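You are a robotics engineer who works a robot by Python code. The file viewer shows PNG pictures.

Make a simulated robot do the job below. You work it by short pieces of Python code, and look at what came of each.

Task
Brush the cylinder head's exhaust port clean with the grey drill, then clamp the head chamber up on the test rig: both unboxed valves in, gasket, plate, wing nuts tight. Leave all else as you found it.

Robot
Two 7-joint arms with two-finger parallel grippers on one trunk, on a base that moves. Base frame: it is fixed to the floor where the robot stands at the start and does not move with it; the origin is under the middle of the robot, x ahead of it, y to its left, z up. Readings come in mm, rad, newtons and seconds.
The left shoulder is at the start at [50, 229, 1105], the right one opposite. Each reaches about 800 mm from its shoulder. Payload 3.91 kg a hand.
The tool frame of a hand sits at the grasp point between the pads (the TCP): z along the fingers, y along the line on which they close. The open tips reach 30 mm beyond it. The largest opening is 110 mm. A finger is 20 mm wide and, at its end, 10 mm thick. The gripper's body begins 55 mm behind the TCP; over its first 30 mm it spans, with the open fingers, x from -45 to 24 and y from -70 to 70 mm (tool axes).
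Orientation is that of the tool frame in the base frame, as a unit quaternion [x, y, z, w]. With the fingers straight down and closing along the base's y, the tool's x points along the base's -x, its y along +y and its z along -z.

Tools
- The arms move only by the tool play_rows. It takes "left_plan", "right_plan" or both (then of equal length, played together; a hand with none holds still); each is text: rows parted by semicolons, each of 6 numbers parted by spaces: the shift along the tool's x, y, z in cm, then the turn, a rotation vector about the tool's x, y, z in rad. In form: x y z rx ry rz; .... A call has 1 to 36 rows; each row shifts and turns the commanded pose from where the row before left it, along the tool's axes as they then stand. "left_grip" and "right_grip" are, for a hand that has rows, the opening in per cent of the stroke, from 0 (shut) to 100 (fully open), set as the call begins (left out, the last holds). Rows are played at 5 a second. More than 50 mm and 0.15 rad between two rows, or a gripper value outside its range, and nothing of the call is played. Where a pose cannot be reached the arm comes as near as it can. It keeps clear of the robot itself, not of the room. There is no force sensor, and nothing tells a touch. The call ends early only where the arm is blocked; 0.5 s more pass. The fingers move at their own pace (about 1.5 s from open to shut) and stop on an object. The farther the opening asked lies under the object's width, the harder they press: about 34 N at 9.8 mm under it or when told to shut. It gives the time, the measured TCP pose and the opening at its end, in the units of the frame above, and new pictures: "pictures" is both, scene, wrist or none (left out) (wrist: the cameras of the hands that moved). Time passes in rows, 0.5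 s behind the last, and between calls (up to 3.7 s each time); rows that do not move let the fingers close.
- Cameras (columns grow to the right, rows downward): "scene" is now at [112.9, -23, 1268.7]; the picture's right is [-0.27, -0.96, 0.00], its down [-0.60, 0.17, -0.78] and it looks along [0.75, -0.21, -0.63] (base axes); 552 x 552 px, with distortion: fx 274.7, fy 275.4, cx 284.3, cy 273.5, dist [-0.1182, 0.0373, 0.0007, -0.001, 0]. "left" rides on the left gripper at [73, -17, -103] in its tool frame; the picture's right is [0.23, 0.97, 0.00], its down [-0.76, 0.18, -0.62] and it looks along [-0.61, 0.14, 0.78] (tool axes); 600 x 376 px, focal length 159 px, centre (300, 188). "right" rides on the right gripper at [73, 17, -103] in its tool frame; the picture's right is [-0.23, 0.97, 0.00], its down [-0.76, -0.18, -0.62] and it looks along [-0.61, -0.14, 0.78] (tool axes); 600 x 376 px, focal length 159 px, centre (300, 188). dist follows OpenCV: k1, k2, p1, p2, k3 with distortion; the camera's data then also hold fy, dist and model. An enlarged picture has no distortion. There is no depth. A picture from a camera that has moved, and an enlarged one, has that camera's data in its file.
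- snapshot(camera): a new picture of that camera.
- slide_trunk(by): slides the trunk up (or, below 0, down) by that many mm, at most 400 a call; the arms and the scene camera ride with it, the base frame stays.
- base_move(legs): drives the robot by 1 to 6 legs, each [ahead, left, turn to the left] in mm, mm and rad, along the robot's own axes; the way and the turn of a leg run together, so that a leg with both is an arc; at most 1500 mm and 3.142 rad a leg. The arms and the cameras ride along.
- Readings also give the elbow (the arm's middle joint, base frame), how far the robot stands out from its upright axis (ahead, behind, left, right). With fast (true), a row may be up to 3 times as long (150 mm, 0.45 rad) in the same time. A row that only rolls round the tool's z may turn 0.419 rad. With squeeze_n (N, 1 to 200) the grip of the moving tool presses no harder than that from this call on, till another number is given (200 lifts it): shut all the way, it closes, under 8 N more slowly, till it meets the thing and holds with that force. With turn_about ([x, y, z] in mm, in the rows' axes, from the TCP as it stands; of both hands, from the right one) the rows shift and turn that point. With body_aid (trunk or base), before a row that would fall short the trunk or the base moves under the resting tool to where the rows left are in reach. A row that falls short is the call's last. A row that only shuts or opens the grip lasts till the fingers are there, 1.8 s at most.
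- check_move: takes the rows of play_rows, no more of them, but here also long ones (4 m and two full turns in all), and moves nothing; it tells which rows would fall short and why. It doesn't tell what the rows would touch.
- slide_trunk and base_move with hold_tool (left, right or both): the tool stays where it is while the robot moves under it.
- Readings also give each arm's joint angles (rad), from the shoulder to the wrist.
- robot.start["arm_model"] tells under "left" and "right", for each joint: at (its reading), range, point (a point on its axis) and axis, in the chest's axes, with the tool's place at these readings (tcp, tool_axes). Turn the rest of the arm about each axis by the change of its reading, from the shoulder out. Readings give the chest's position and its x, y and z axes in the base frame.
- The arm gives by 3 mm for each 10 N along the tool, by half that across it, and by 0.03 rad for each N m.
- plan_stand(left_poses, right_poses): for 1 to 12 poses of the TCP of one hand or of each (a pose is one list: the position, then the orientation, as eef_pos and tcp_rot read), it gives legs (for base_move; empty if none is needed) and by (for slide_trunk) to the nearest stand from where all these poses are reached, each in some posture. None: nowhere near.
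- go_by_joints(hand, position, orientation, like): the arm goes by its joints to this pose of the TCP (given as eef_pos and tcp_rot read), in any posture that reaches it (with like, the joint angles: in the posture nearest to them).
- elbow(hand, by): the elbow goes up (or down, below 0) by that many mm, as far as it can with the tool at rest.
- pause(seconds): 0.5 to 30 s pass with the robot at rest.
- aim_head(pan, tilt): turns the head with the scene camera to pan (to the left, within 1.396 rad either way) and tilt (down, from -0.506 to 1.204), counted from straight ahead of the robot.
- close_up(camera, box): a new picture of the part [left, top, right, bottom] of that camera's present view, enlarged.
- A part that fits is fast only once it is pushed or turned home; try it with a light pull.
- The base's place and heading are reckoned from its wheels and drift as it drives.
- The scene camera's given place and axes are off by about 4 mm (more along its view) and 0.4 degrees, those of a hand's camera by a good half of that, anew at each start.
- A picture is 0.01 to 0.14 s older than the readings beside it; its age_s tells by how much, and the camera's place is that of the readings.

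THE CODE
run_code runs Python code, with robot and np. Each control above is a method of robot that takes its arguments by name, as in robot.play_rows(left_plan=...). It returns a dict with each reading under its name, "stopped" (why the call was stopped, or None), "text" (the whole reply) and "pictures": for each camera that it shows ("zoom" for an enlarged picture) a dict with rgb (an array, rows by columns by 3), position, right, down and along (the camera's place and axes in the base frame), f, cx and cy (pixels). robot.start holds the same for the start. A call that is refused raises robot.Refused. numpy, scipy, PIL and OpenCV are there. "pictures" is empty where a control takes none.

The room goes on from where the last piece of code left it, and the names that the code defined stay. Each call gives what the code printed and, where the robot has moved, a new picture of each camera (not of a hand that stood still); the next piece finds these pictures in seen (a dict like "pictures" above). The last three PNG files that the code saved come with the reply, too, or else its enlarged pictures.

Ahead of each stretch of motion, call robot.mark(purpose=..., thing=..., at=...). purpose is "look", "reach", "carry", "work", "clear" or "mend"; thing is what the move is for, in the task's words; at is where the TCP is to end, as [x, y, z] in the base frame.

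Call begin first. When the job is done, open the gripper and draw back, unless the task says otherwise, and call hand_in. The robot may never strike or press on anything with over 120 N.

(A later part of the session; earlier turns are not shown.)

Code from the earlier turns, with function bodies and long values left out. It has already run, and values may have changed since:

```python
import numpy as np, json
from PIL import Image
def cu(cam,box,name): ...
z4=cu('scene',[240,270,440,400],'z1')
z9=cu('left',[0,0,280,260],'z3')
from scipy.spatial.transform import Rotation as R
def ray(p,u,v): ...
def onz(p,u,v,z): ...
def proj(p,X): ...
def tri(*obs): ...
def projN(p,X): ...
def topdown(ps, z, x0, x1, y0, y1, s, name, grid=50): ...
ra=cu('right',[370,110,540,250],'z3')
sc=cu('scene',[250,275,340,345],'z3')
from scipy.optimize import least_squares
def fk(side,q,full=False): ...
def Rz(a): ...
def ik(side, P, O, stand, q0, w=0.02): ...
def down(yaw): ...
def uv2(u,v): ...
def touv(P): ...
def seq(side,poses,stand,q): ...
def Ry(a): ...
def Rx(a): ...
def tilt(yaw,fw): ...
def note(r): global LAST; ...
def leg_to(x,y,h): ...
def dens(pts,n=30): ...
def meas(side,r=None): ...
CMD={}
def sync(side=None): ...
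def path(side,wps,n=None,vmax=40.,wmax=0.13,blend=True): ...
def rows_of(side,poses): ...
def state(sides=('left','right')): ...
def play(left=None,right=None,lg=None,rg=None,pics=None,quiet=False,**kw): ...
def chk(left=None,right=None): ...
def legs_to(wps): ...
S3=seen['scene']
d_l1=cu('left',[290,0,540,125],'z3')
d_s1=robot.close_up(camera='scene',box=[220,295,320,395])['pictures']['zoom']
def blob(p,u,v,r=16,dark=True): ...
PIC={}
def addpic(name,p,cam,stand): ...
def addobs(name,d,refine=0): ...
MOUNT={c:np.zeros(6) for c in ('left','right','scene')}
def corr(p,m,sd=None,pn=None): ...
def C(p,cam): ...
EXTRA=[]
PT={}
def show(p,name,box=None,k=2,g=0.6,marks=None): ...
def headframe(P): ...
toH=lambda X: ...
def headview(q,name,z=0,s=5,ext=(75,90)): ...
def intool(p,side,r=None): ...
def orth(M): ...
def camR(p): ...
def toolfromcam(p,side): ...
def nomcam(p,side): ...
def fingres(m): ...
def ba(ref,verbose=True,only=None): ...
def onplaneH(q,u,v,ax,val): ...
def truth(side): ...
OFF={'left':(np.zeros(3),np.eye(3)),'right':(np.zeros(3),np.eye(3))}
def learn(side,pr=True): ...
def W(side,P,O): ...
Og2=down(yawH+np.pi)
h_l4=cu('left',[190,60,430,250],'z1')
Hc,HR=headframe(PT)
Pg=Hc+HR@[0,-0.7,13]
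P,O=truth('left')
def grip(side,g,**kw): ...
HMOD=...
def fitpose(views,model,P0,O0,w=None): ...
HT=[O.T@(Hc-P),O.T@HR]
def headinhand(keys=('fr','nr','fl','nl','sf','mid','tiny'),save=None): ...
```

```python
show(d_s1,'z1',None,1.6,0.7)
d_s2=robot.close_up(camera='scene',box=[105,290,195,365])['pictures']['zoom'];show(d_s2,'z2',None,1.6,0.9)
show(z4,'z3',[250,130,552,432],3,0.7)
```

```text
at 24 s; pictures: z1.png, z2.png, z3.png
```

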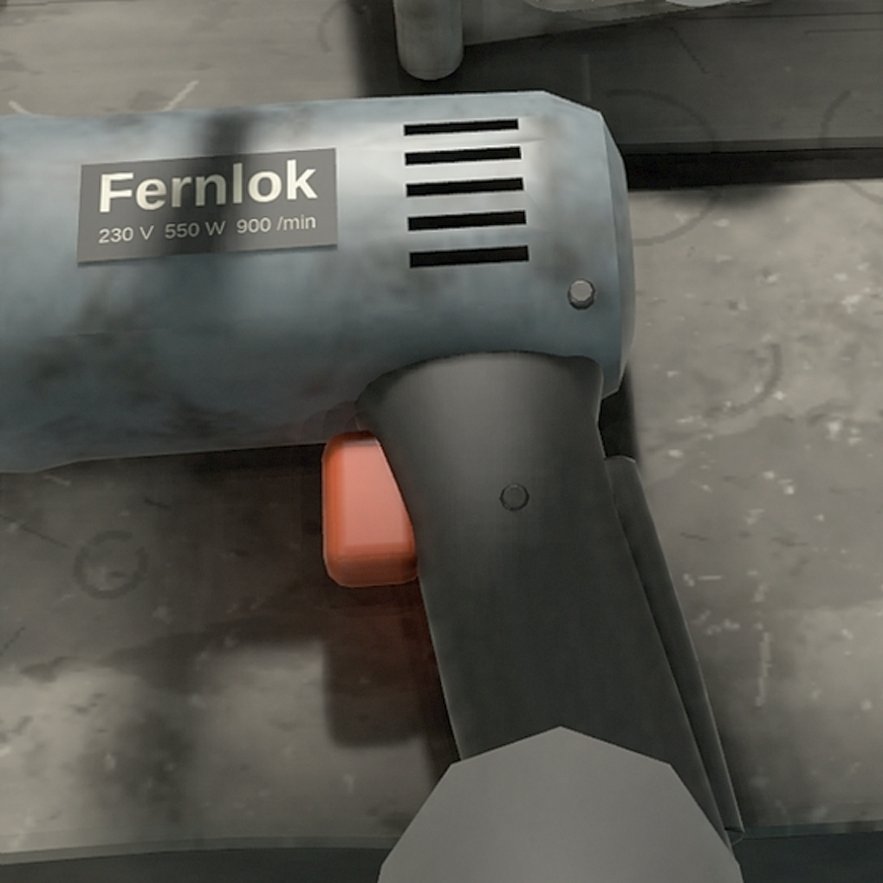

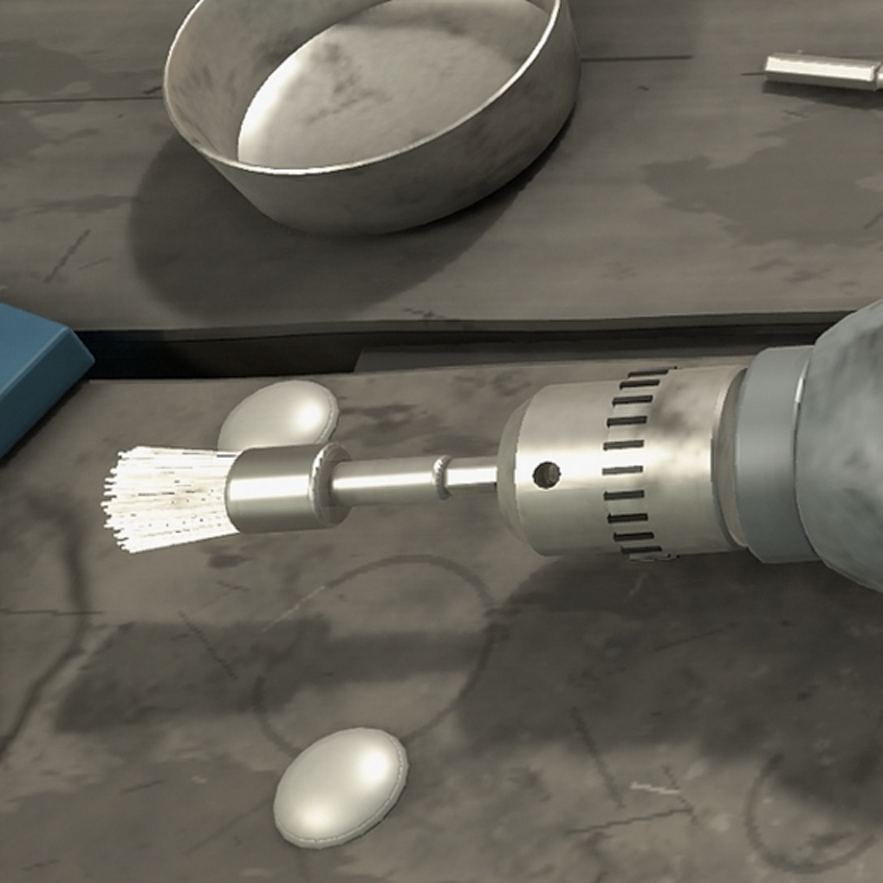

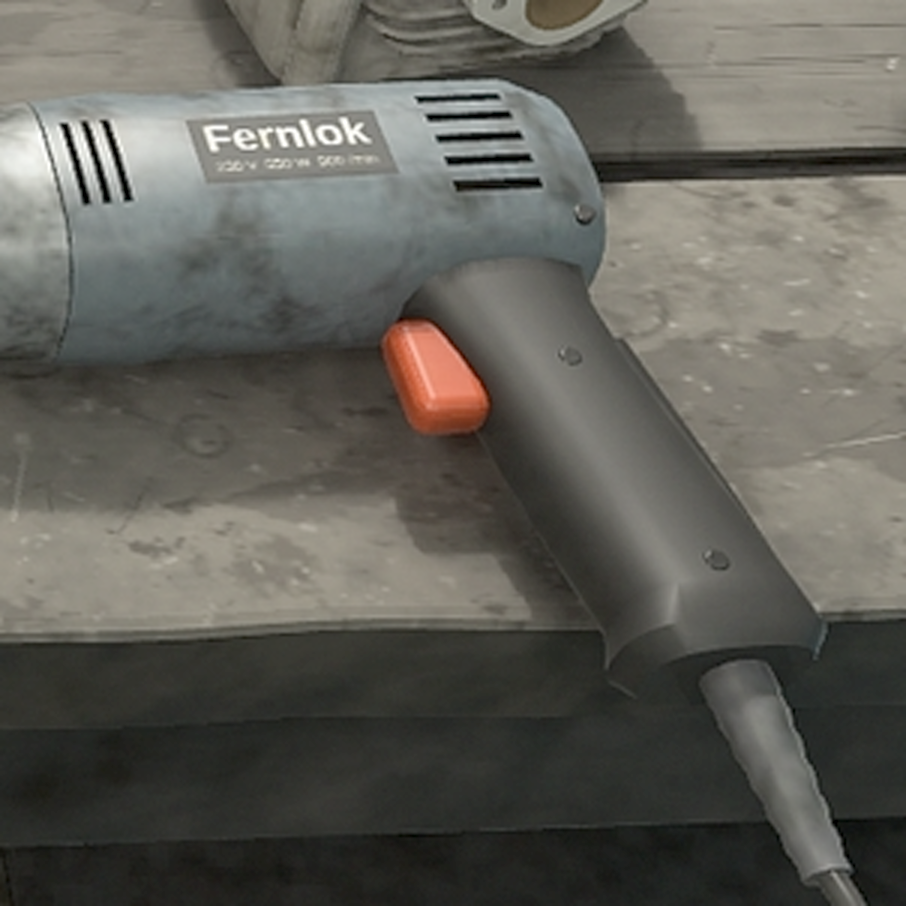

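```python
addpic('d_s1',d_s1,'scene',1);addpic('d_s2',d_s2,'scene',1);addpic('d_l1',d_l1,'left',1);addpic('z4',z4,'scene',0);addpic('sc',sc,'scene',0);addpic('ra',ra,'right',0);addpic('z9',z9,'left',0)
def un(d,k,o=(0,0)): return {n:((u+.5)/k-.5+o[0],(v+.5)/k-.5+o[1]) for n,(u,v) in d.items()}
addobs('d_s1',un(dict(lab1=(81,165),lab2=(336,148),lab3=(338,245),lab4=(78,263),scr0=(581,294),scr1=(514,496),vent1=(410,260),vent2=(528,253),trig1=(345,552),strap=(635,459)),1.6))
addobs('z4',un(dict(lab1=(187,120),lab2=(372,110),lab3=(399,172),lab4=(208,182),scr0=(584,213),scr1=(569,356),scr2=(716,559),vent1=(455,186),vent2=(541,183),trig1=(435,398),strap=(624,340)),3,(250,130)))
addobs('d_l1',dict(lab1=(252,186),lab2=(154,169),lab3=(170,111),lab4=(270,131),scr0=(70,61),vent1=(141,94),vent2=(91,86),chole=(461,187),riv1=(518,112),riv2=(454,276)))
addobs('d_s2',un(dict(chole=(547,474),riv1=(341,787)),1.6))
addobs('sc',dict(chole=(305,296),riv1=(185,478)))
addobs('ra',dict(chole=(407,243),riv1=(443,173),scr2=(186,129)))
for n in ['d_s1','d_s2','d_l1','z4','sc','ra']: PIC[n]['sig']=1.0
ba(1)
for k in ['lab1','lab2','lab3','lab4','scr0','scr1','scr2','vent1','vent2','trig1','strap','chole','riv1']: print(k,PT[k].round(1))
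Q=lambda n:PIC[n]['q']
print('tip',tri((Q('d_s2'),121/1.6,500/1.6),(Q('sc'),53,318),(Q('d_l1'),566,227),(Q('ra'),499,238)))
print('ferrule back',tri((Q('d_s2'),333/1.6,484/1.6),(Q('sc'),166,309),(Q('d_l1'),505,218),(Q('ra'),446,240)))
print('chuck nose',tri((Q('d_s2'),520/1.6,473/1.6),(Q('sc'),268,302),(Q('d_l1'),465,211),(Q('ra'),414,243)))
Hc,HR=headframe(PT);print(Hc)
_=topdown([Q('d_s1')],830,350,520,-410,-270,5,'z1',10)
```

```text
fing [ 0.   0.1  0.  -0.7  0.1 -0.4 -0.2 -0.5  0.2 -0.5 -0.7  0.1  0.2 -0.   0.1 -0.4  0.2 -0.1  0.1 -0.2  0.1  0.1  0.   0.1]
d_l1 rms 0.52 [] pn [-0.28  0.22  0.07] [0.6 0.3 0.9]
d_s1 rms 0.32 [] pn [ 0.13 -0.06 -0.07] [-0.1  0.1 -0.8]
d_s2 rms 0.15 [] pn [-0.04 -0.07 -0.05] [-0.6  0.5 -0.1]
h_l1 rms 0.15 [] pn [-0.28  0.22  0.07] [0.6 0.3 0.9]
h_l2 rms 0.25 [] pn [-0.46  0.52 -0.28] [0.6 0.9 0.8]
h_l3 rms 0.17 [] pn [-0.35 -0.36  0.07] [-0.5  0.6  0.9]
h_l4 rms 0.19 [] pn [ 0.45  0.44 -0.19] [ 0.7 -1.1 -1. ]
h_l5 rms 0.33 [] pn [ 0.75 -0.63  0.43] [-1.3 -0.4 -0.4]
h_s1 rms 0.16 [] pn [ 0.13 -0.06 -0.07] [-0.1  0.1 -0.8]
h_s2 rms 0.19 [] pn [-0.04 -0.08  0.02] [-0.6  0.1 -0.2]
la rms 0.11 [] pn [ 0.04 -0.22 -0.12] [-0.3  0.5 -0.4]
lb rms 0.78 [] pn [ 0.04 -0.22 -0.12] [-0.3  0.5 -0.4]
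ra rms 0.46 [] pn [0.04 0.01 0.08] [ 0.6 -0.4 -0.1]
sb rms 0.53 [] pn [-0.08  0.21  0.07] [ 1.1 -0.8  1.3]
sc rms 0.18 [] pn [-0.08  0.21  0.07] [ 1.1 -0.8  1.3]
z4 rms 0.42 [] pn [-0.08  0.21  0.07] [ 1.1 -0.8  1.3]
za rms 0.21 [] pn [-0.08  0.21  0.07] [ 1.1 -0.8  1.3]
left [-3.02 -0.83 -2.83] [ 0.5 -1.2  2.2]
right [-1.23 -0.66  1.82] [-0.4  1.3  0.7]
scene [ 0.41  0.87 -0.63] [ 1.8  1.5 -0.1]
stand 0 [-1.4 -0.5  0.2] [ 0.4 -0.8  1.2]
lab1 [ 476.7 -285.4  865. ]
lab2 [ 467.3 -336.4  864.4]
lab3 [ 445.7 -332.   862. ]
lab4 [ 455.6 -281.7  861.7]
scr0 [ 426.2 -377.5  853.9]
scr1 [ 393.9 -354.6  841. ]
scr2 [ 334.6 -355.4  835.3]
vent1 [ 439.3 -345.4  860.2]
vent2 [ 435.3 -368.7  859. ]
trig1 [ 396.8 -321.1  830.7]
strap [ 402.3 -381.9  827.5]
chole [ 484.4 -159.7  844.2]
riv1 [ 453.9 -108.7  800.1]
tip (array([507.486, -74.73 , 834.956]), [1.0, 1.3, 1.9, 1.9])
ferrule back (array([ 501.657, -114.148,  833.568]), [0.9, 0.7, 1.4, 0.9])
chuck nose (array([ 492.927, -148.478,  838.407]), [4.1, 2.1, 5.1, 2.4])
[ 574.764 -440.299  877.481]
at 24 s; pictures: z1.png
```

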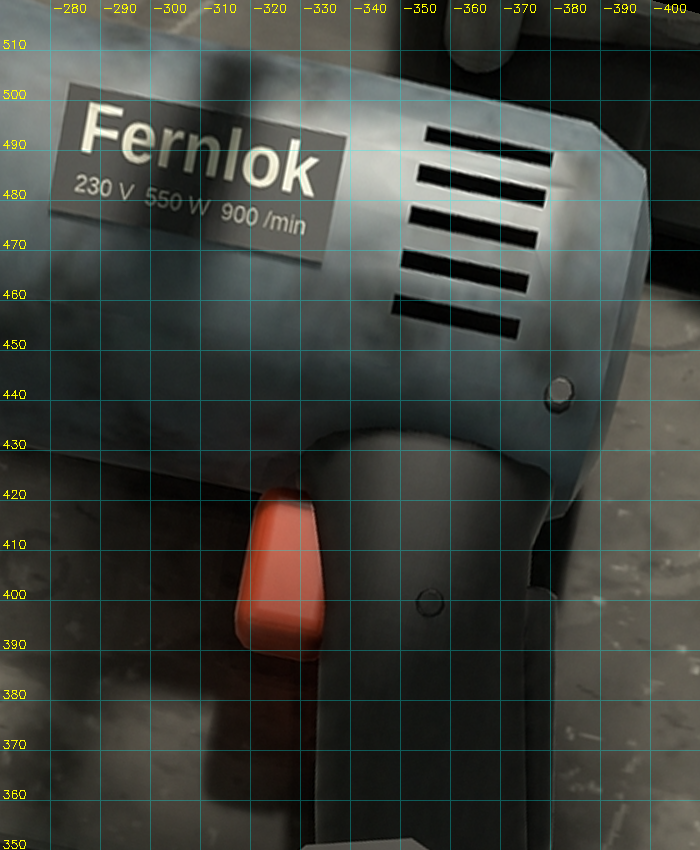

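```python
def multi(side,segs):
    sv=CMD[side];out=[]
    for wps,kw in segs:
        p=path(side,wps,**kw);out+=p;CMD[side]=p[-1]
    CMD[side]=sv;return out
A=np.array([0.186,0.982,0.0]);A/=np.linalg.norm(A);yawA=np.arctan2(A[1],A[0])
learn('right')
P,O=CMD['left']
Ob=down(yawA)   # tool x = -A
print(Ob[:,0])
pl=path('left',[(P+[0,0,25],O),(P+[-3,5,75],O),(P+[-15,90,105],Rz(-0.4)@O),W('left',[510,-100,1000],Ob)],n=22)
Gd=np.array([401.5,-349.5,826.]);Od=tilt(-0.10,0.45)
Pd=Gd-15*Od[:,2];Ppre=Pd-75*Od[:,2];print(Pd,Ppre)
pr=path('right',[W('right',[290,-600,990],tilt(-0.15,0.1)),W('right',Ppre+[0,-40,25],tilt(-0.1,0.4)),W('right',Ppre,Od)],n=22)
chk(left=pl,right=pr)
```

```text
right true [ 113.47 -854.36 1013.67] cmd-true [0.43 0.16 0.73] [0.    0.001 0.001]
[-0.186 -0.983  0.   ]
[ 395.008 -348.849  839.507] [ 362.549 -345.592  907.04 ]
right hand would fall short: row 18, 19, 20, 21, 22 (row 18: joint 1, 2 at its end (1 is at the shoulder); short by 18.0 mm and 0.017 rad; another posture of the arm reaches the last pose; with body_aid the robot looks for a place from which the rows are in reach)
at 24 s; pictures: scene
```

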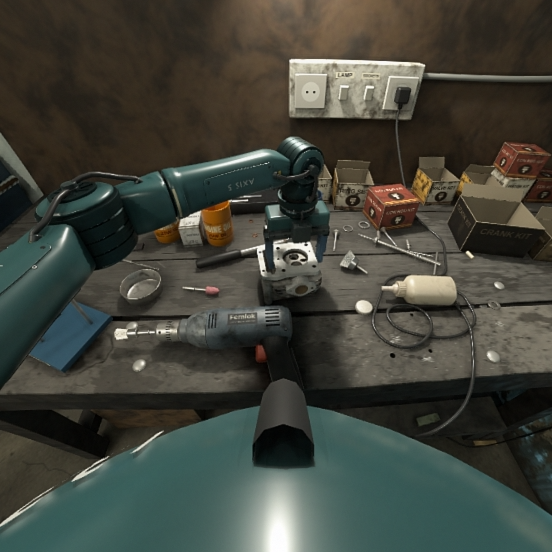

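```python
st=(69.8,-272.2,-0.274,1106.9)
for wp in [[([330,-700,960],tilt(-0.2,0.1))],[([300,-750,930],tilt(-0.2,0.0))],[([380,-650,1000],tilt(-0.2,0.2))],[([300,-750,930],tilt(-0.2,0.2)),([400,-520,930],tilt(-0.1,0.3))]]:
    pr=path('right',[W('right',*w) for w in wp]+[W('right',Ppre,Od)],n=22)
    chk(right=pr+multi('right',[([pr[-1]],dict(n=1)),([W('right',Pd,Od),W('right',Pd+[0,0,60]-80*A,Od)],dict(n=6))])[1:])
q=seq('right',[('pre',Ppre,Od),('d',Pd,Od),('l',Pd+[0,0,60]-80*A,Od)],st,[1.25,0.17,-1.44,2.34,0.88,-1.99,1.78])
```

```text
every row is in reach
every row is in reach
right hand would fall short: row 18, 19, 20, 21, 22, 23, 24 (row 18: joint 1, 2 at its end (1 is at the shoulder); short by 8.0 mm and 0.0 rad; another posture of the arm reaches the last pose; with body_aid the robot looks for a place from which the rows are in reach)
every row is in reach
  right pre [ 1.23  0.2  -1.45  2.31  0.89 -1.94  1.74] 0.0 0.0 [ 324. -626. 1006.]
  right d [ 1.16  0.26 -1.6   2.17  0.71 -1.74  1.65] 0.0 0.0 [ 308. -640.  984.]
  right l [ 1.25  0.54 -1.44  2.4   0.9  -1.76  1.56] 0.0 0.0 [ 270. -715. 1023.]
at 24 s; pictures: scene
```

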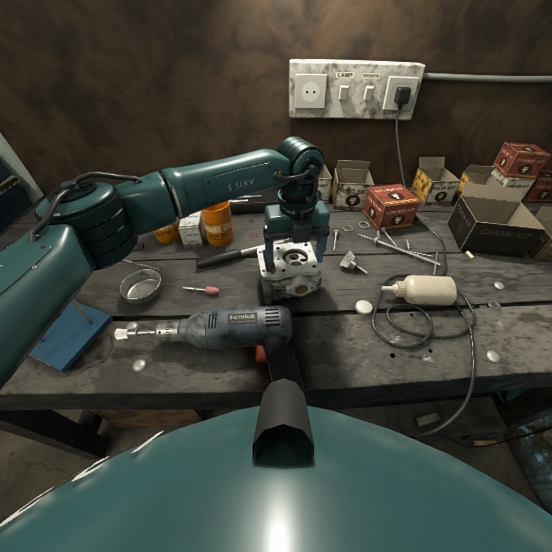

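```python
pr=path('right',[W('right',[330,-700,960],tilt(-0.2,0.1)),W('right',Ppre,Od)],n=22)
chk(left=pl,right=pr)
robot.mark(purpose='carry',thing='cylinder head',at=[510,-100,1000])
r=play(left=pl,right=pr,rg=85,pics='both')
learn('left');learn('right')
headinhand()
d_r1=cu('right',[180,40,420,230],'z1')
```

```text
every row is in reach
left pos [510.2 -98.8 999.9] dP [1.  1.2 0.1] dR [-0.003  0.001  0.003] w 91.9 q [ 1.6   1.18 -1.32  2.09 -1.42  1.81 -0.55]
right pos [ 361.4 -345.9  909.2] dP [-1.6 -0.5  1.4] dR [-0.002 -0.001  0.   ] w 94.0 q [ 1.48  0.21 -1.62  2.32  1.03 -1.74  1.89]
left true [510.16 -98.25 999.75] cmd-true [-0.92 -1.71  0.07] [ 0.004 -0.003 -0.001]
right true [ 363.44 -344.59  909.92] cmd-true [-0.47 -0.84 -2.14] [ 0.     0.002 -0.001]
head in tool [-0.38 -0.02 13.64] [-0.002 -0.001 -0.003] rms 0.15
at 29 s; pictures: scene, right, left, z1.png
```

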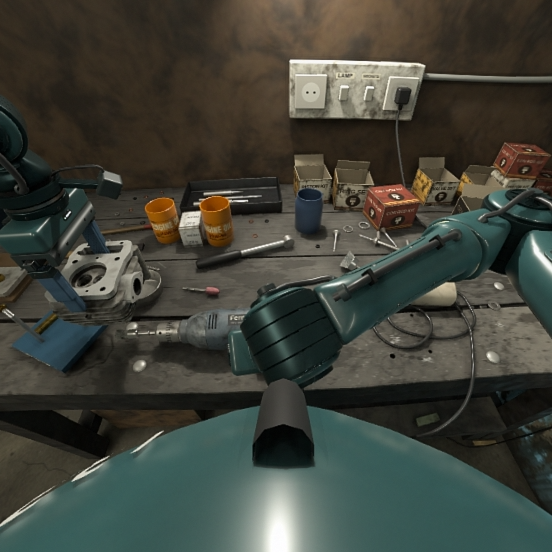

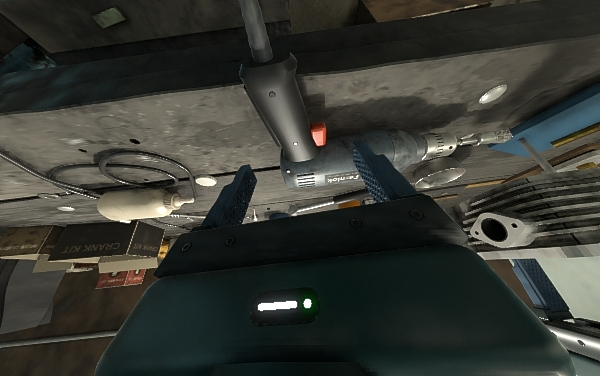

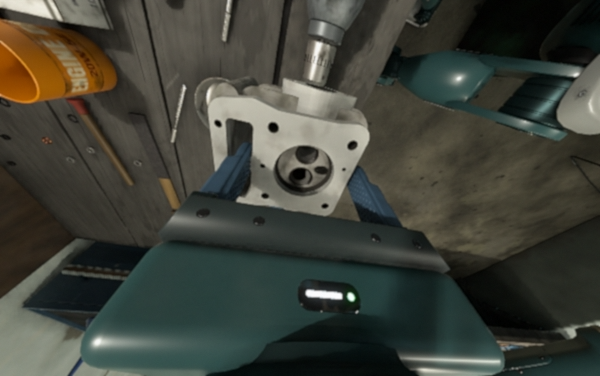

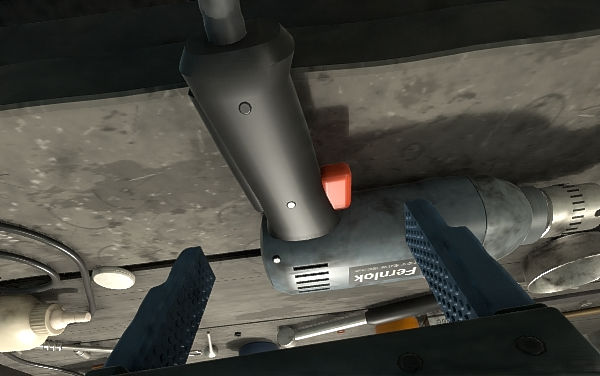

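```python
addpic('d_r1',d_r1,'right',1);PIC['d_r1']['sig']=1.0
addobs('d_r1',dict(scr2=(246,108),scr1=(291,205),scr0=(276,260),vent1=(328,264),vent2=(292,267),lab3=(349,266),lab2=(350,284)))
d_r2=robot.close_up(camera='right',box=[410,75,530,160])['pictures']['zoom'];addpic('d_r2',d_r2,'right',1)
p_r1=cu('right',[455,200,555,263],'z1');show(p_r1,'z1',None,1.5,0.55)
p_s1=cu('scene',[90,245,170,325],'z2')
show(d_r2,'z3',None,1.5,0.8)
ba(1,only=['d_r1','ra'])
for k in ['scr0','scr1','scr2','trig1','strap']: print(k,PT[k].round(1))
q=Q('d_r1');print(tri((q,342,174),(Q('d_s1'),345/1.6,552/1.6)),tri((q,343,208),(Q('d_s1'),340/1.6,440/1.6)))
```

```text
fing [-0.   0.1  0.  -0.7  0.1 -0.4 -0.2 -0.5  0.2 -0.4 -0.6  0.1  0.1  0.1  0.1 -0.4  0.3 -0.1  0.  -0.3  0.1  0.1 -0.   0.1]
d_r1 rms 0.67 [] pn [-0.22 -0.26 -0.03] [-0.4  0.3 -0.6]
ra rms 0.49 [] pn [0.05 0.07 0.1 ] [ 0.8 -0.4 -0. ]
left [-3.01 -0.85 -2.79] [ 0.4 -1.7  3.4]
right [-1.31 -0.63  1.55] [-0.3  1.4  0.7]
scene [-0.13  0.86 -0.49] [1.9 2.3 1.1]
stand 0 [-0.6 -0.1  0.2] [ 0.  -0.6  0.6]
scr0 [ 426.4 -377.2  854.2]
scr1 [ 393.8 -354.1  841.8]
scr2 [ 335.6 -354.6  835.4]
trig1 [ 397.2 -320.7  830.6]
strap [ 402.6 -381.6  827.4]
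(array([ 400.347, -321.576,  824.142]), [0.5, 0.5]) (array([ 419.17 , -325.622,  833.826]), [0.9, 0.9])
at 29 s; pictures: z1.png, z2.png, z3.png
```

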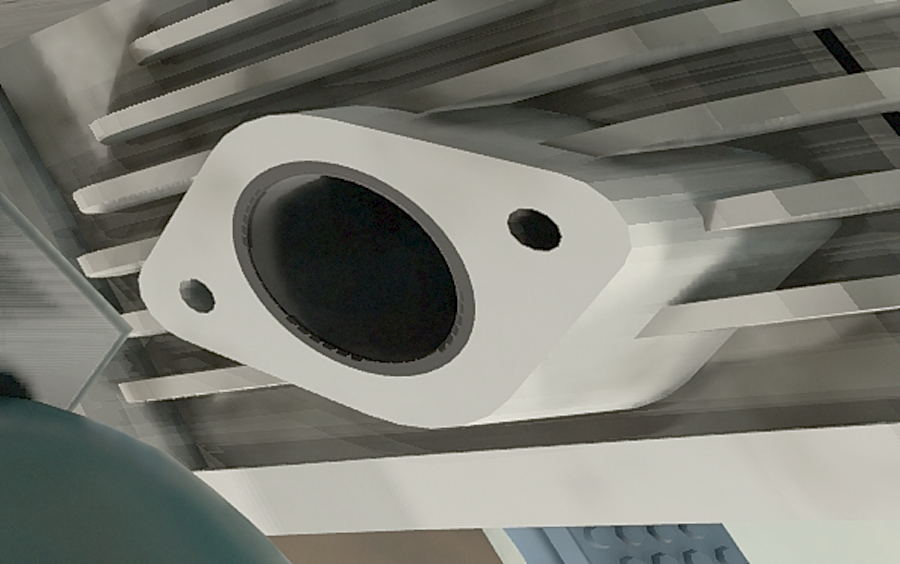

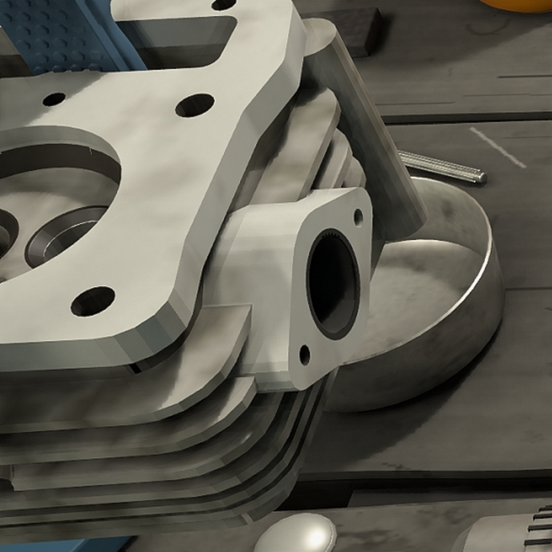

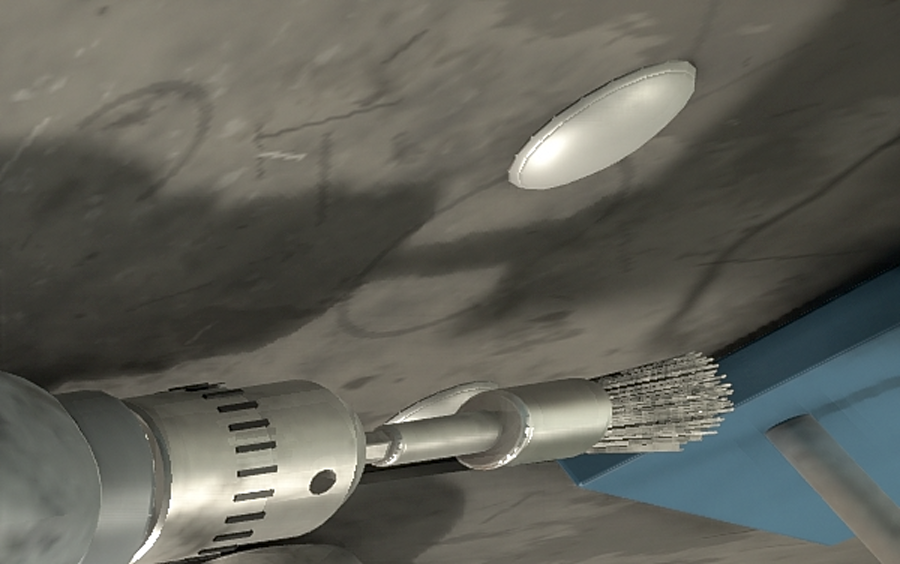

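```python
def headpose():
    P,O=truth('left');return P+O@HT[0],O@HT[1]
hp,hO=headpose()
qa,qb=C(p_r1,'right'),C(p_s1,'scene')
for a_,b_ in [((197,296),(358,216)),((534,229),(304,355)),((354,268),(332,284))]:
    X,e=tri((qa,a_[0]/1.5,a_[1]/1.5),(qb,*b_));print(hO.T@(X-hp),e)
def circ(c,n,r,k=40):
    n=np.array(n,float);n/=np.linalg.norm(n);a=np.cross(n,[0.3,0.2,1]);a/=np.linalg.norm(a);b=np.cross(n,a)
    t=np.linspace(0,2*np.pi,k,endpoint=False);return np.array(c)+r*(np.outer(np.cos(t),a)+np.outer(np.sin(t),b))
show(qb,'z1',None,1.5,0.7,[hp+circ([63,0,-31],[1,0,0],14)@hO.T])
Gd=np.array([402.,-349.5,826.5]);Pd=Gd-15*Od[:,2]
robot.mark(purpose='reach',thing='grey drill',at=list(Pd))
r=play(right=path('right',[W('right',Pd,Od)],n=5),pics='both')
P,O=truth('right');print(P-Pd)
z=cu('right',[180,60,420,250],'z2')
```

```text
[ 62.55   22.472 -31.681] [0.1, 0.1]
[ 62.607 -21.917 -31.876] [0.3, 0.3]
[ 62.883  -0.563 -31.382] [0.1, 0.1]
right pos [ 396.1 -351.1  838.5] dP [ 1.1 -1.4  0.6] dR [-0.    -0.003  0.002] w 94.0 q [ 1.39  0.24 -1.78  2.18  0.84 -1.57  1.82]
[ 0.275 -1.484 -0.591]
at 30 s; pictures: scene, right, z1.png, z2.png
```

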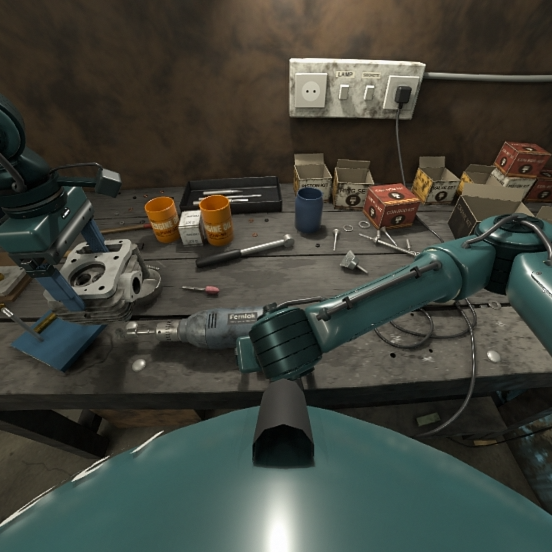

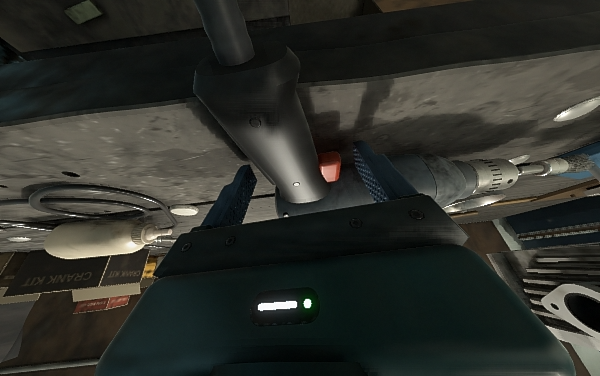

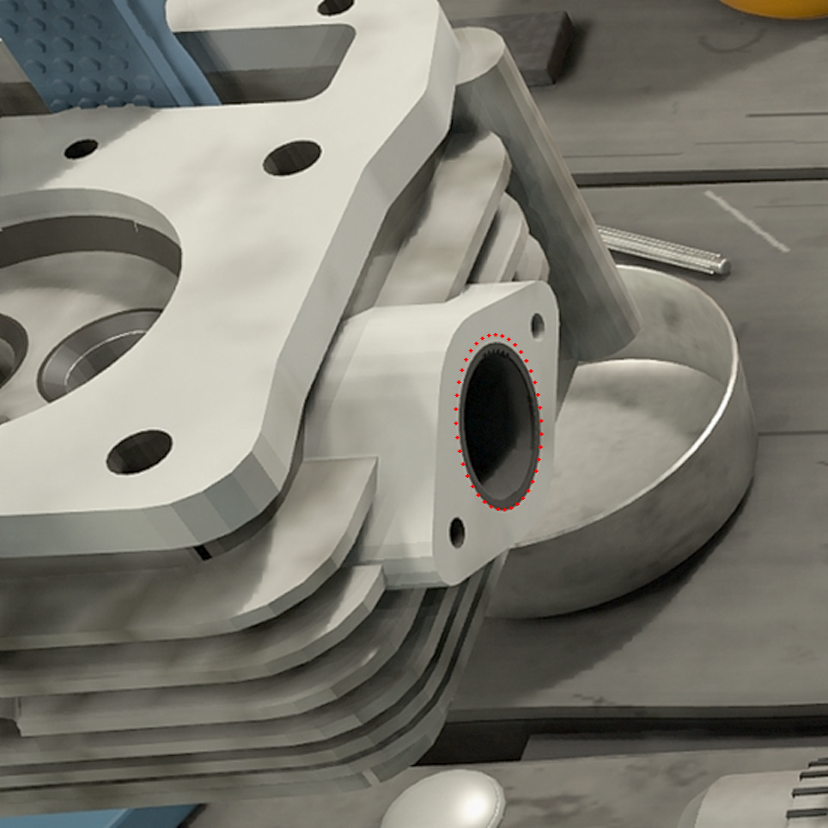

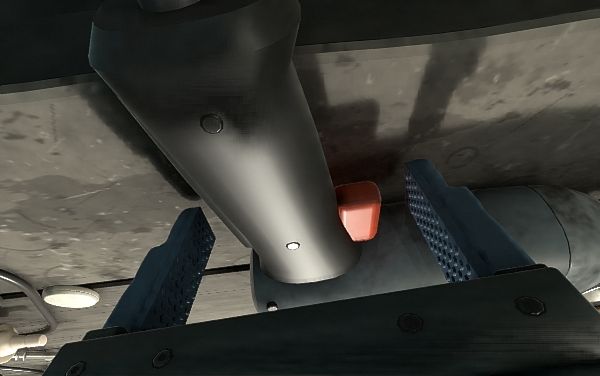

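```python
addpic('d_r3',robot.close_up(camera='right',box=[180,60,420,250])['pictures']['zoom'],'right',1);PIC['d_r3']['sig']=1.0
addobs('d_r3',dict(scr2=(212,123),scr1=(293,245),scr0=(272,307)))
Pd0=truth('right');CMD_d0=CMD['right']
c0=robot.close_up(camera='scene',box=[105,300,195,360])['pictures']['zoom']
r=grip('right',0,pics='both')
print(truth('right')[0]-Pd0[0])
z=cu('right',[180,60,420,250],'z1')
c1=robot.close_up(camera='scene',box=[105,300,195,360])['pictures']['zoom']
c2=robot.close_up(camera='right',box=[450,130,600,224])['pictures']['zoom']
Image.fromarray(np.concatenate([c0['rgb'][150:420],c1['rgb'][150:420]],0)).save('z2.png');show(c2,'z3',None,1.3,.8)
```

```text
right pos [ 395.1 -352.2  840.4] dP [ 0.1 -2.5  2.5] dR [-0.005 -0.     0.003] w 57.5 q [ 1.39  0.24 -1.78  2.17  0.85 -1.58  1.81]
[-1.058 -0.31   0.468]
at 32 s; pictures: scene, right, z1.png, z2.png, z3.png
```

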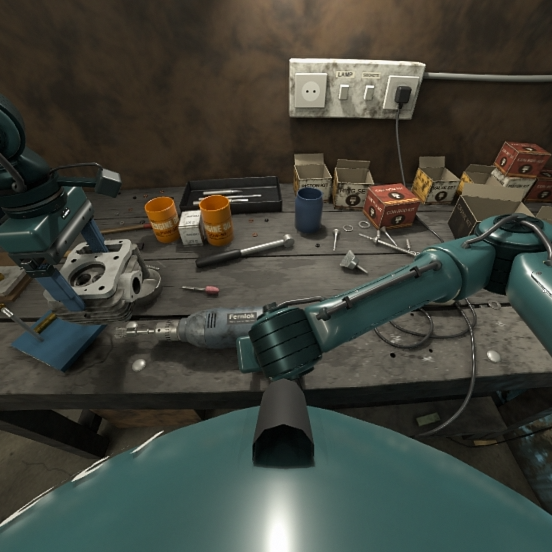

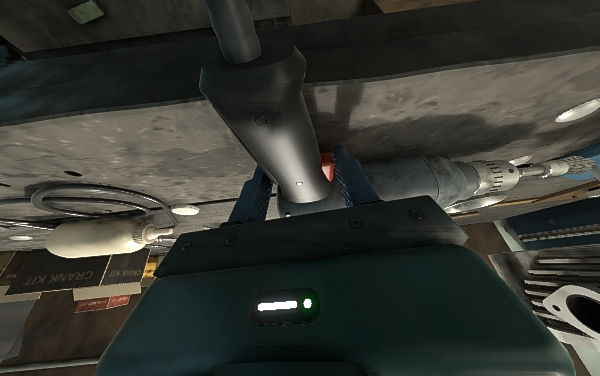

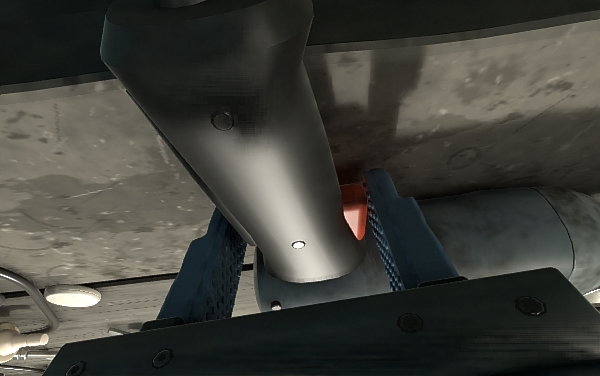

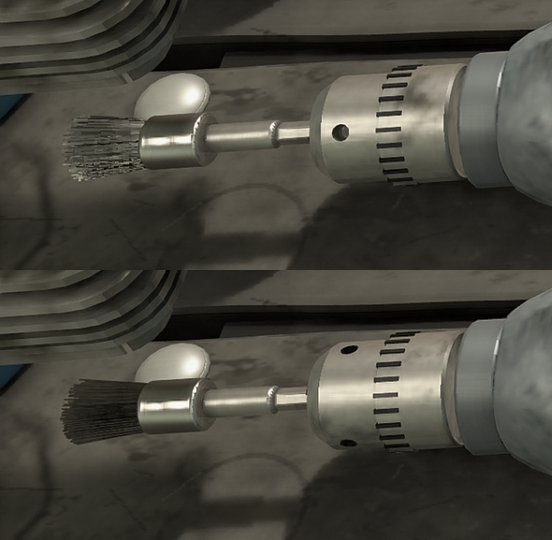

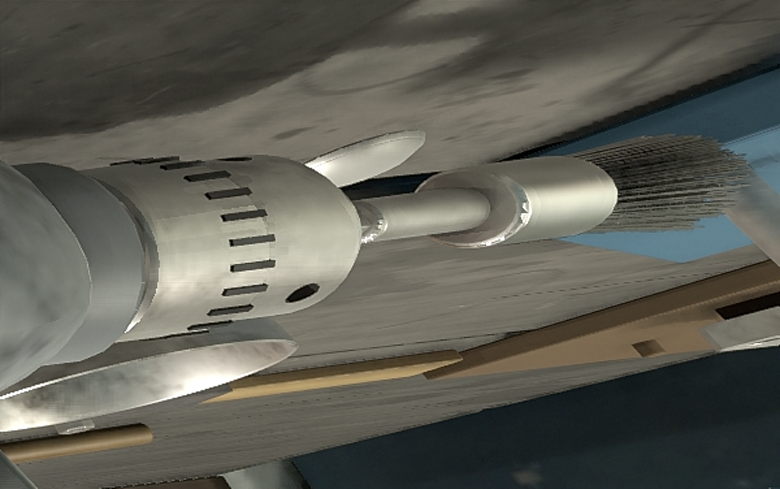

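```python
d_r4=z
P,O=CMD['right']
robot.mark(purpose='carry',thing='grey drill',at=list(P+[0,0,25]-10*A))
r=play(right=path('right',[(P+[0,0,25]-10*A,O)],n=4),pics='both')
z=cu('right',[180,60,420,250],'z1')
c1=cu('scene',[105,280,275,380],'z2')
c2=robot.close_up(camera='right',box=[450,130,600,224])['pictures']['zoom'];show(c2,'z3',None,1.3,.8)
```

```text
right pos [ 392.7 -361.1  866.2] dP [-0.5 -1.6  3.3] dR [-0.003 -0.003 -0.003] w 53.1 q [ 1.43  0.27 -1.72  2.22  0.91 -1.61  1.8 ]
at 35 s; pictures: scene, right, z1.png, z2.png, z3.png
```

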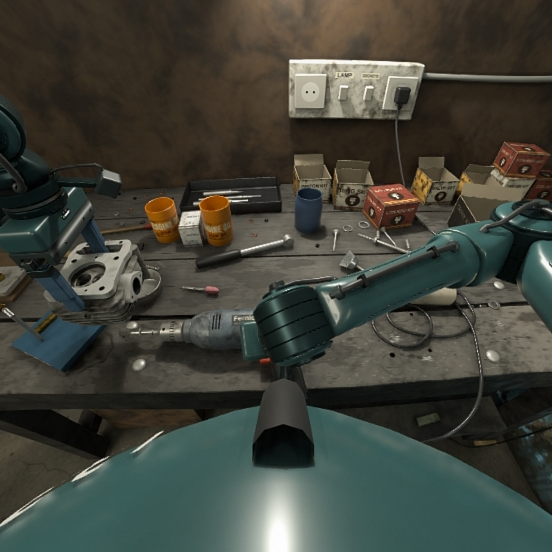

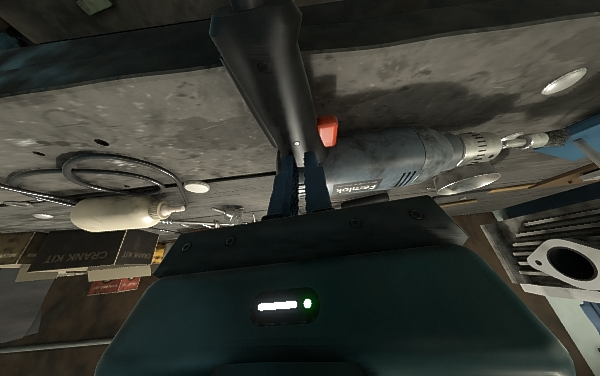

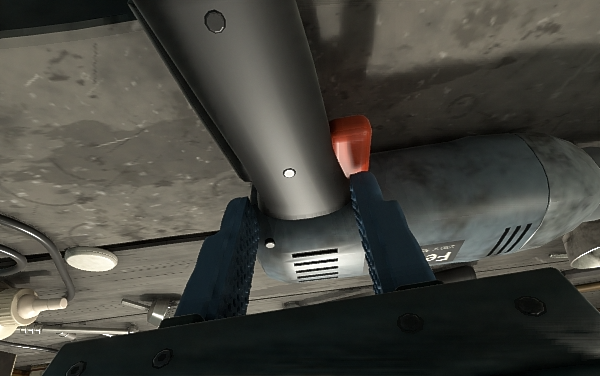

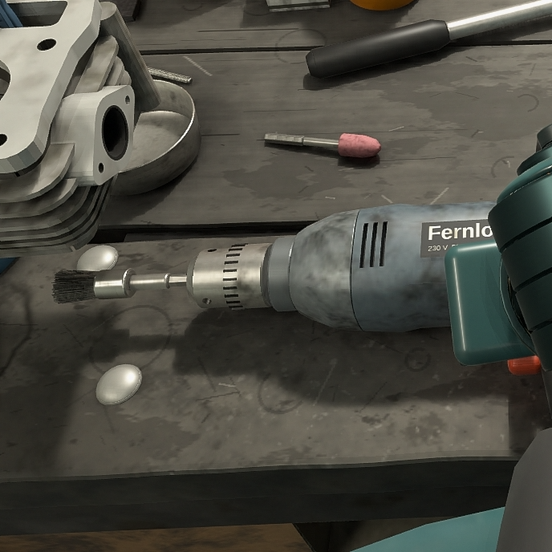

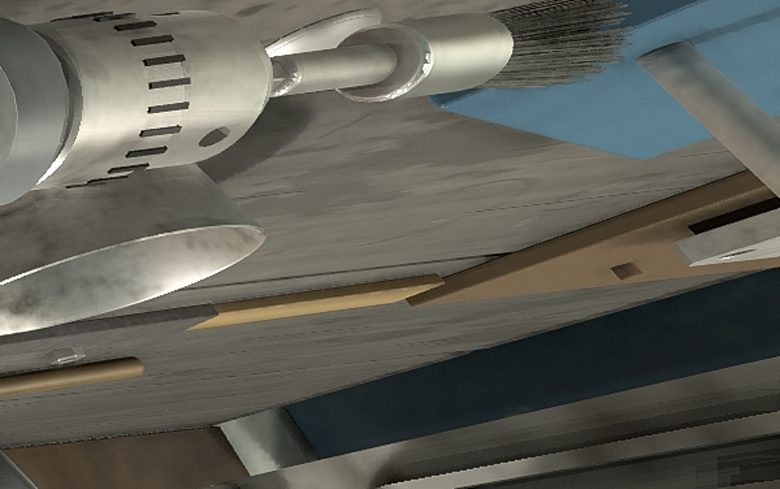

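```python
d_r5=robot.close_up(camera='right',box=[180,60,420,250])['pictures']['zoom']
rr=robot.close_up(camera='right',box=[180,60,420,250]);print(rr['text'])
c1=robot.close_up(camera='scene',box=[105,280,275,380])['pictures']['zoom']
show(d_r5,'z1',None,1.6,.6);show(c1,'z2',None,1.6,.8)
show(d_r4,'z3',[180,130,450,330],3.5,.5)
```

```text
1.98 times; it has an f, cx and cy of its own
at 35 s; pictures: z1.png, z2.png, z3.png
```

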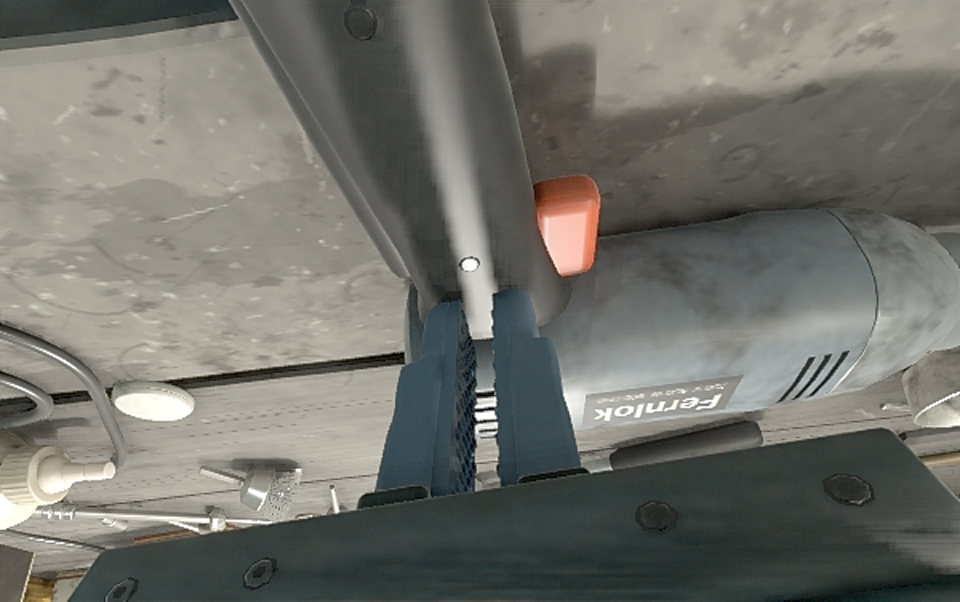

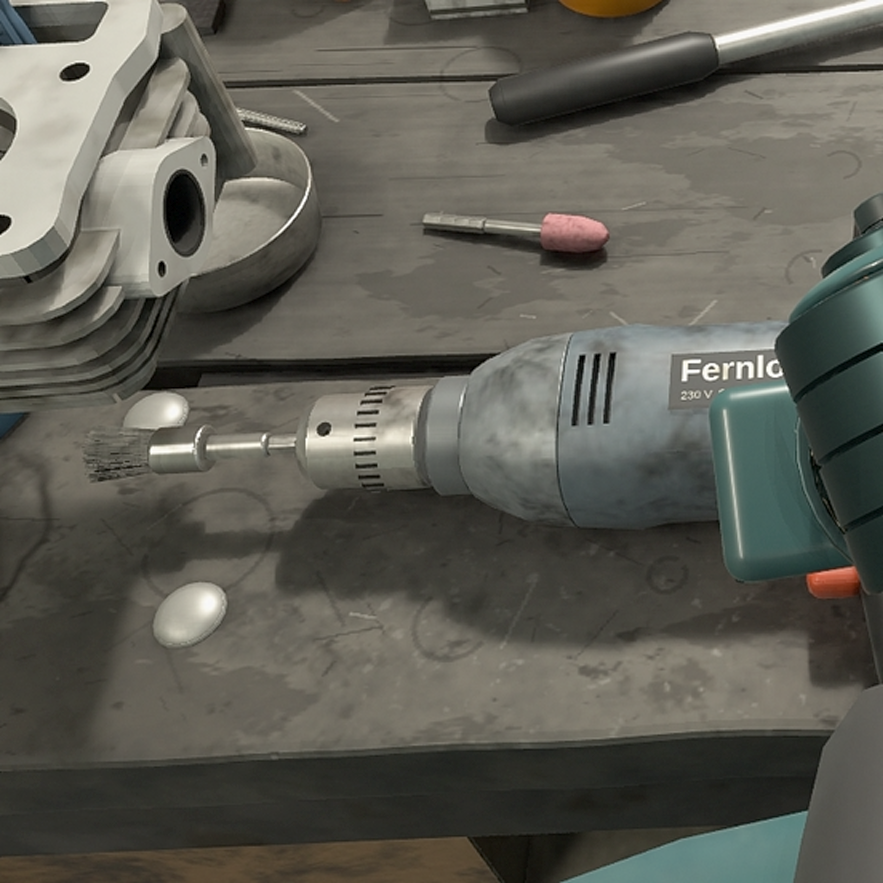

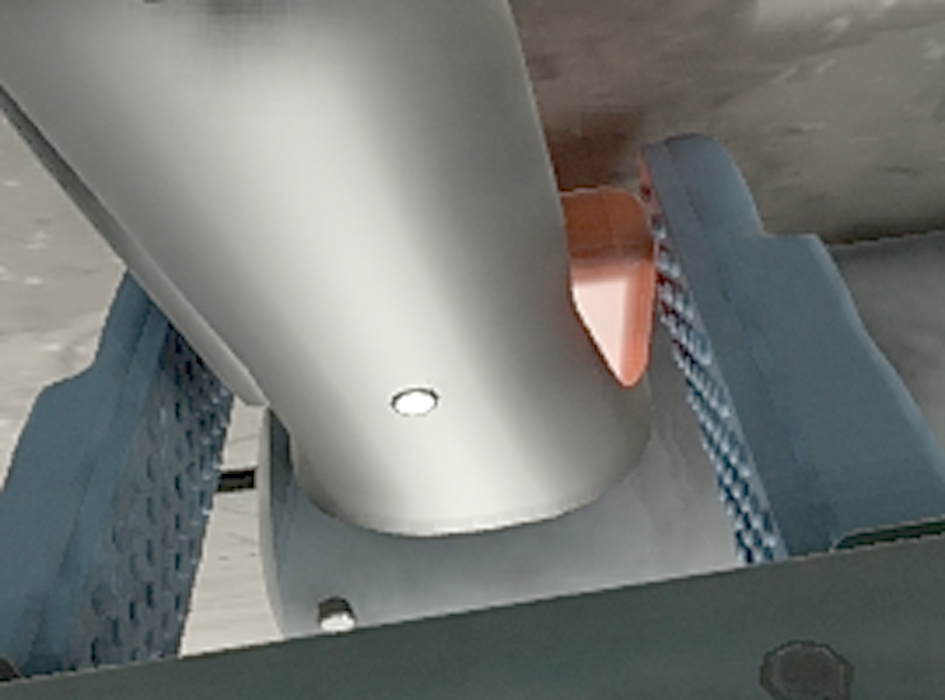

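```python
ba(1,False)
DK=['lab1','lab2','lab3','lab4','scr0','scr1','scr2','vent1','vent2']
DC=np.array([402.,-349.5,826.5])
DMOD={k:PT[k]-DC for k in DK}
addobs('d_r2',un(dict(chole=(323,482)),1.5))
X,e=tri((Q('d_s2'),121/1.6,500/1.6),(Q('sc'),53,318),(Q('d_l1'),566,227),(Q('ra'),499,238));DMOD['tip']=X-DC
X,e=tri((Q('d_s2'),333/1.6,484/1.6),(Q('sc'),166,309),(Q('d_l1'),505,218),(Q('ra'),446,240));DMOD['fer']=X-DC
v1=(C(d_r5,'right'),{k:np.array(v) for k,v in un(dict(scr1=(469,264),scr2=(360,22),lab1=(722,417),lab4=(742,376),lab3=(585,393)),1.6).items()})
v2=(C(c1,'scene'),{k:np.array(v) for k,v in un(dict(lab1=(670,354),lab4=(668,409),fer=(202,447),tip=(92,455)),1.6).items()})
Dp,DO,e=fitpose([v1,v2],DMOD,DC,np.eye(3));print(Dp,Dp-DC,R.from_matrix(DO).as_rotvec(),e,Dp+DO@DMOD['tip'])
qq=C(S3,'scene')
print([touv(onz(C(c1,'scene'),u/1.6,v/1.6,799)) for u,v in [(20,770),(400,752),(780,735)]])
print(MOUNT)
```

```text
[ 397.777 -355.883  825.451] [-4.223 -6.383 -1.049] [-0.008 -0.041 -0.013] 1.3657770164670402 [507.053 -82.262 836.351]
[array([415.825,  39.764]), array([416.6 , -84.38]), array([ 417.059, -210.858])]
{'left': array([-3.005, -0.863, -2.756,  0.   , -0.002,  0.003]), 'right': array([-1.314, -0.601,  1.525, -0.   ,  0.001,  0.001]), 'scene': array([-0.168,  0.919, -0.476,  0.002,  0.002,  0.001])}
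at 35 s; pictures: none, as the robot has not moved
```

```python
A=Rz(-0.013)@A;yawA=np.arctan2(A[1],A[0]);PP=np.array([A[1],-A[0],0])
Od=tilt(-0.13,0.33);Gd=np.array([398.5,-358,825.5]);Pd=Gd-11*Od[:,2]
P,O=CMD['right']
robot.mark(purpose='mend',thing='grey drill',at=list(Pd))
OFF['right']=(np.array([-0.7,0.6,-1.5]),np.eye(3))
up=W('right',Pd-42*Od[:,2],Od)
pr=multi('right',[([up],dict(n=4)),([up],dict(n=2)),([W('right',Pd,Od)],dict(n=4))])
r=play(right=pr,rg=76,pics='wrist')
P,O=truth('right');print(P-Pd)
z=cu('right',[180,60,420,250],'z1')
```

```text
right pos [ 394.  -357.4  834.2] dP [-0.3 -0.5 -0.2] dR [ 0.004 -0.003 -0.003] w 84.0 q [ 1.37  0.27 -1.73  2.13  0.96 -1.55  1.75]
[-0.44   1.563 -1.184]
at 37 s; pictures: scene, right, z1.png
```

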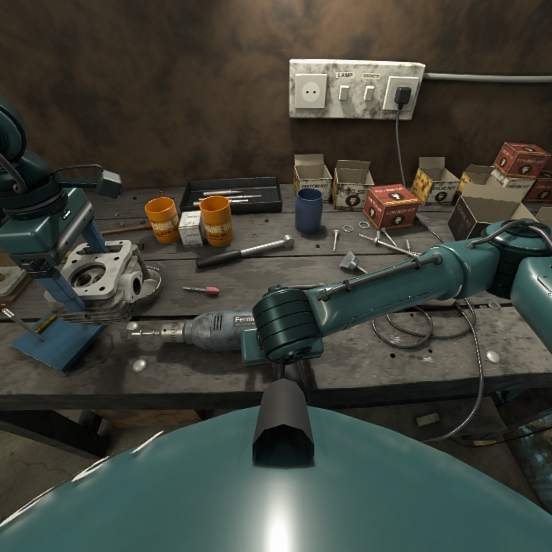

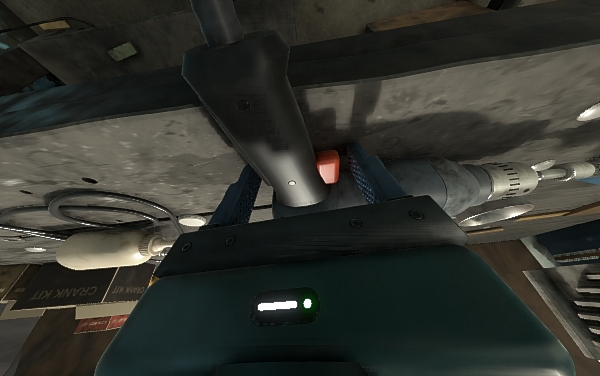

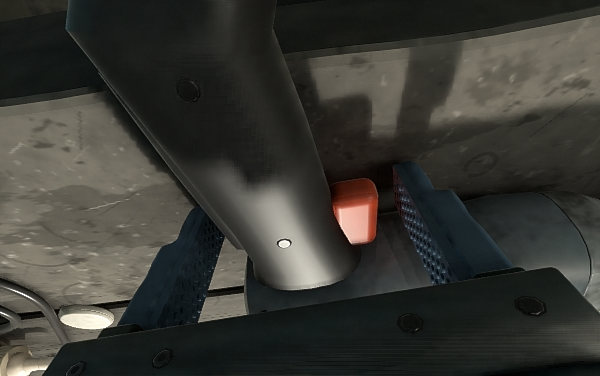

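```python
r=grip('right',0,quiet=True)
CMD_d1=CMD['right']
zA=robot.close_up(camera='right',box=[180,60,420,250])['pictures']['zoom']
P,O=CMD['right']
PIV=np.array([395.,-393,800])   # rear contact line on the bench
def pitched(pose,ang,piv):
    Rm=R.from_rotvec(PP*ang).as_matrix();return (piv+Rm@(pose[0]-piv),Rm@pose[1])
print(R.from_rotvec(PP*0.09).as_matrix()@A)
slid=(P-75*A,O);PIV2=PIV-75*A
tgt=pitched(slid,0.09,PIV2)
robot.mark(purpose='carry',thing='grey drill',at=list(tgt[0]))
r=play(right=multi('right',[([slid],dict(n=6)),([tgt],dict(n=3))]),pics='both')
z=cu('right',[180,60,420,250],'z1')
c1=cu('scene',[105,270,285,380],'z2')
show(zA,'z3',None,1,1)
```

```text
[0.198 0.976 0.09 ]
right pos [ 380.4 -432.7  835. ] dP [ 1.7  0.9 -2.4] dR [-0.03   0.016  0.002] w 57.6 q [ 1.4   0.59 -1.76  2.3   0.94 -1.41  1.64]
at 41 s; pictures: scene, right, z1.png, z2.png, z3.png
```

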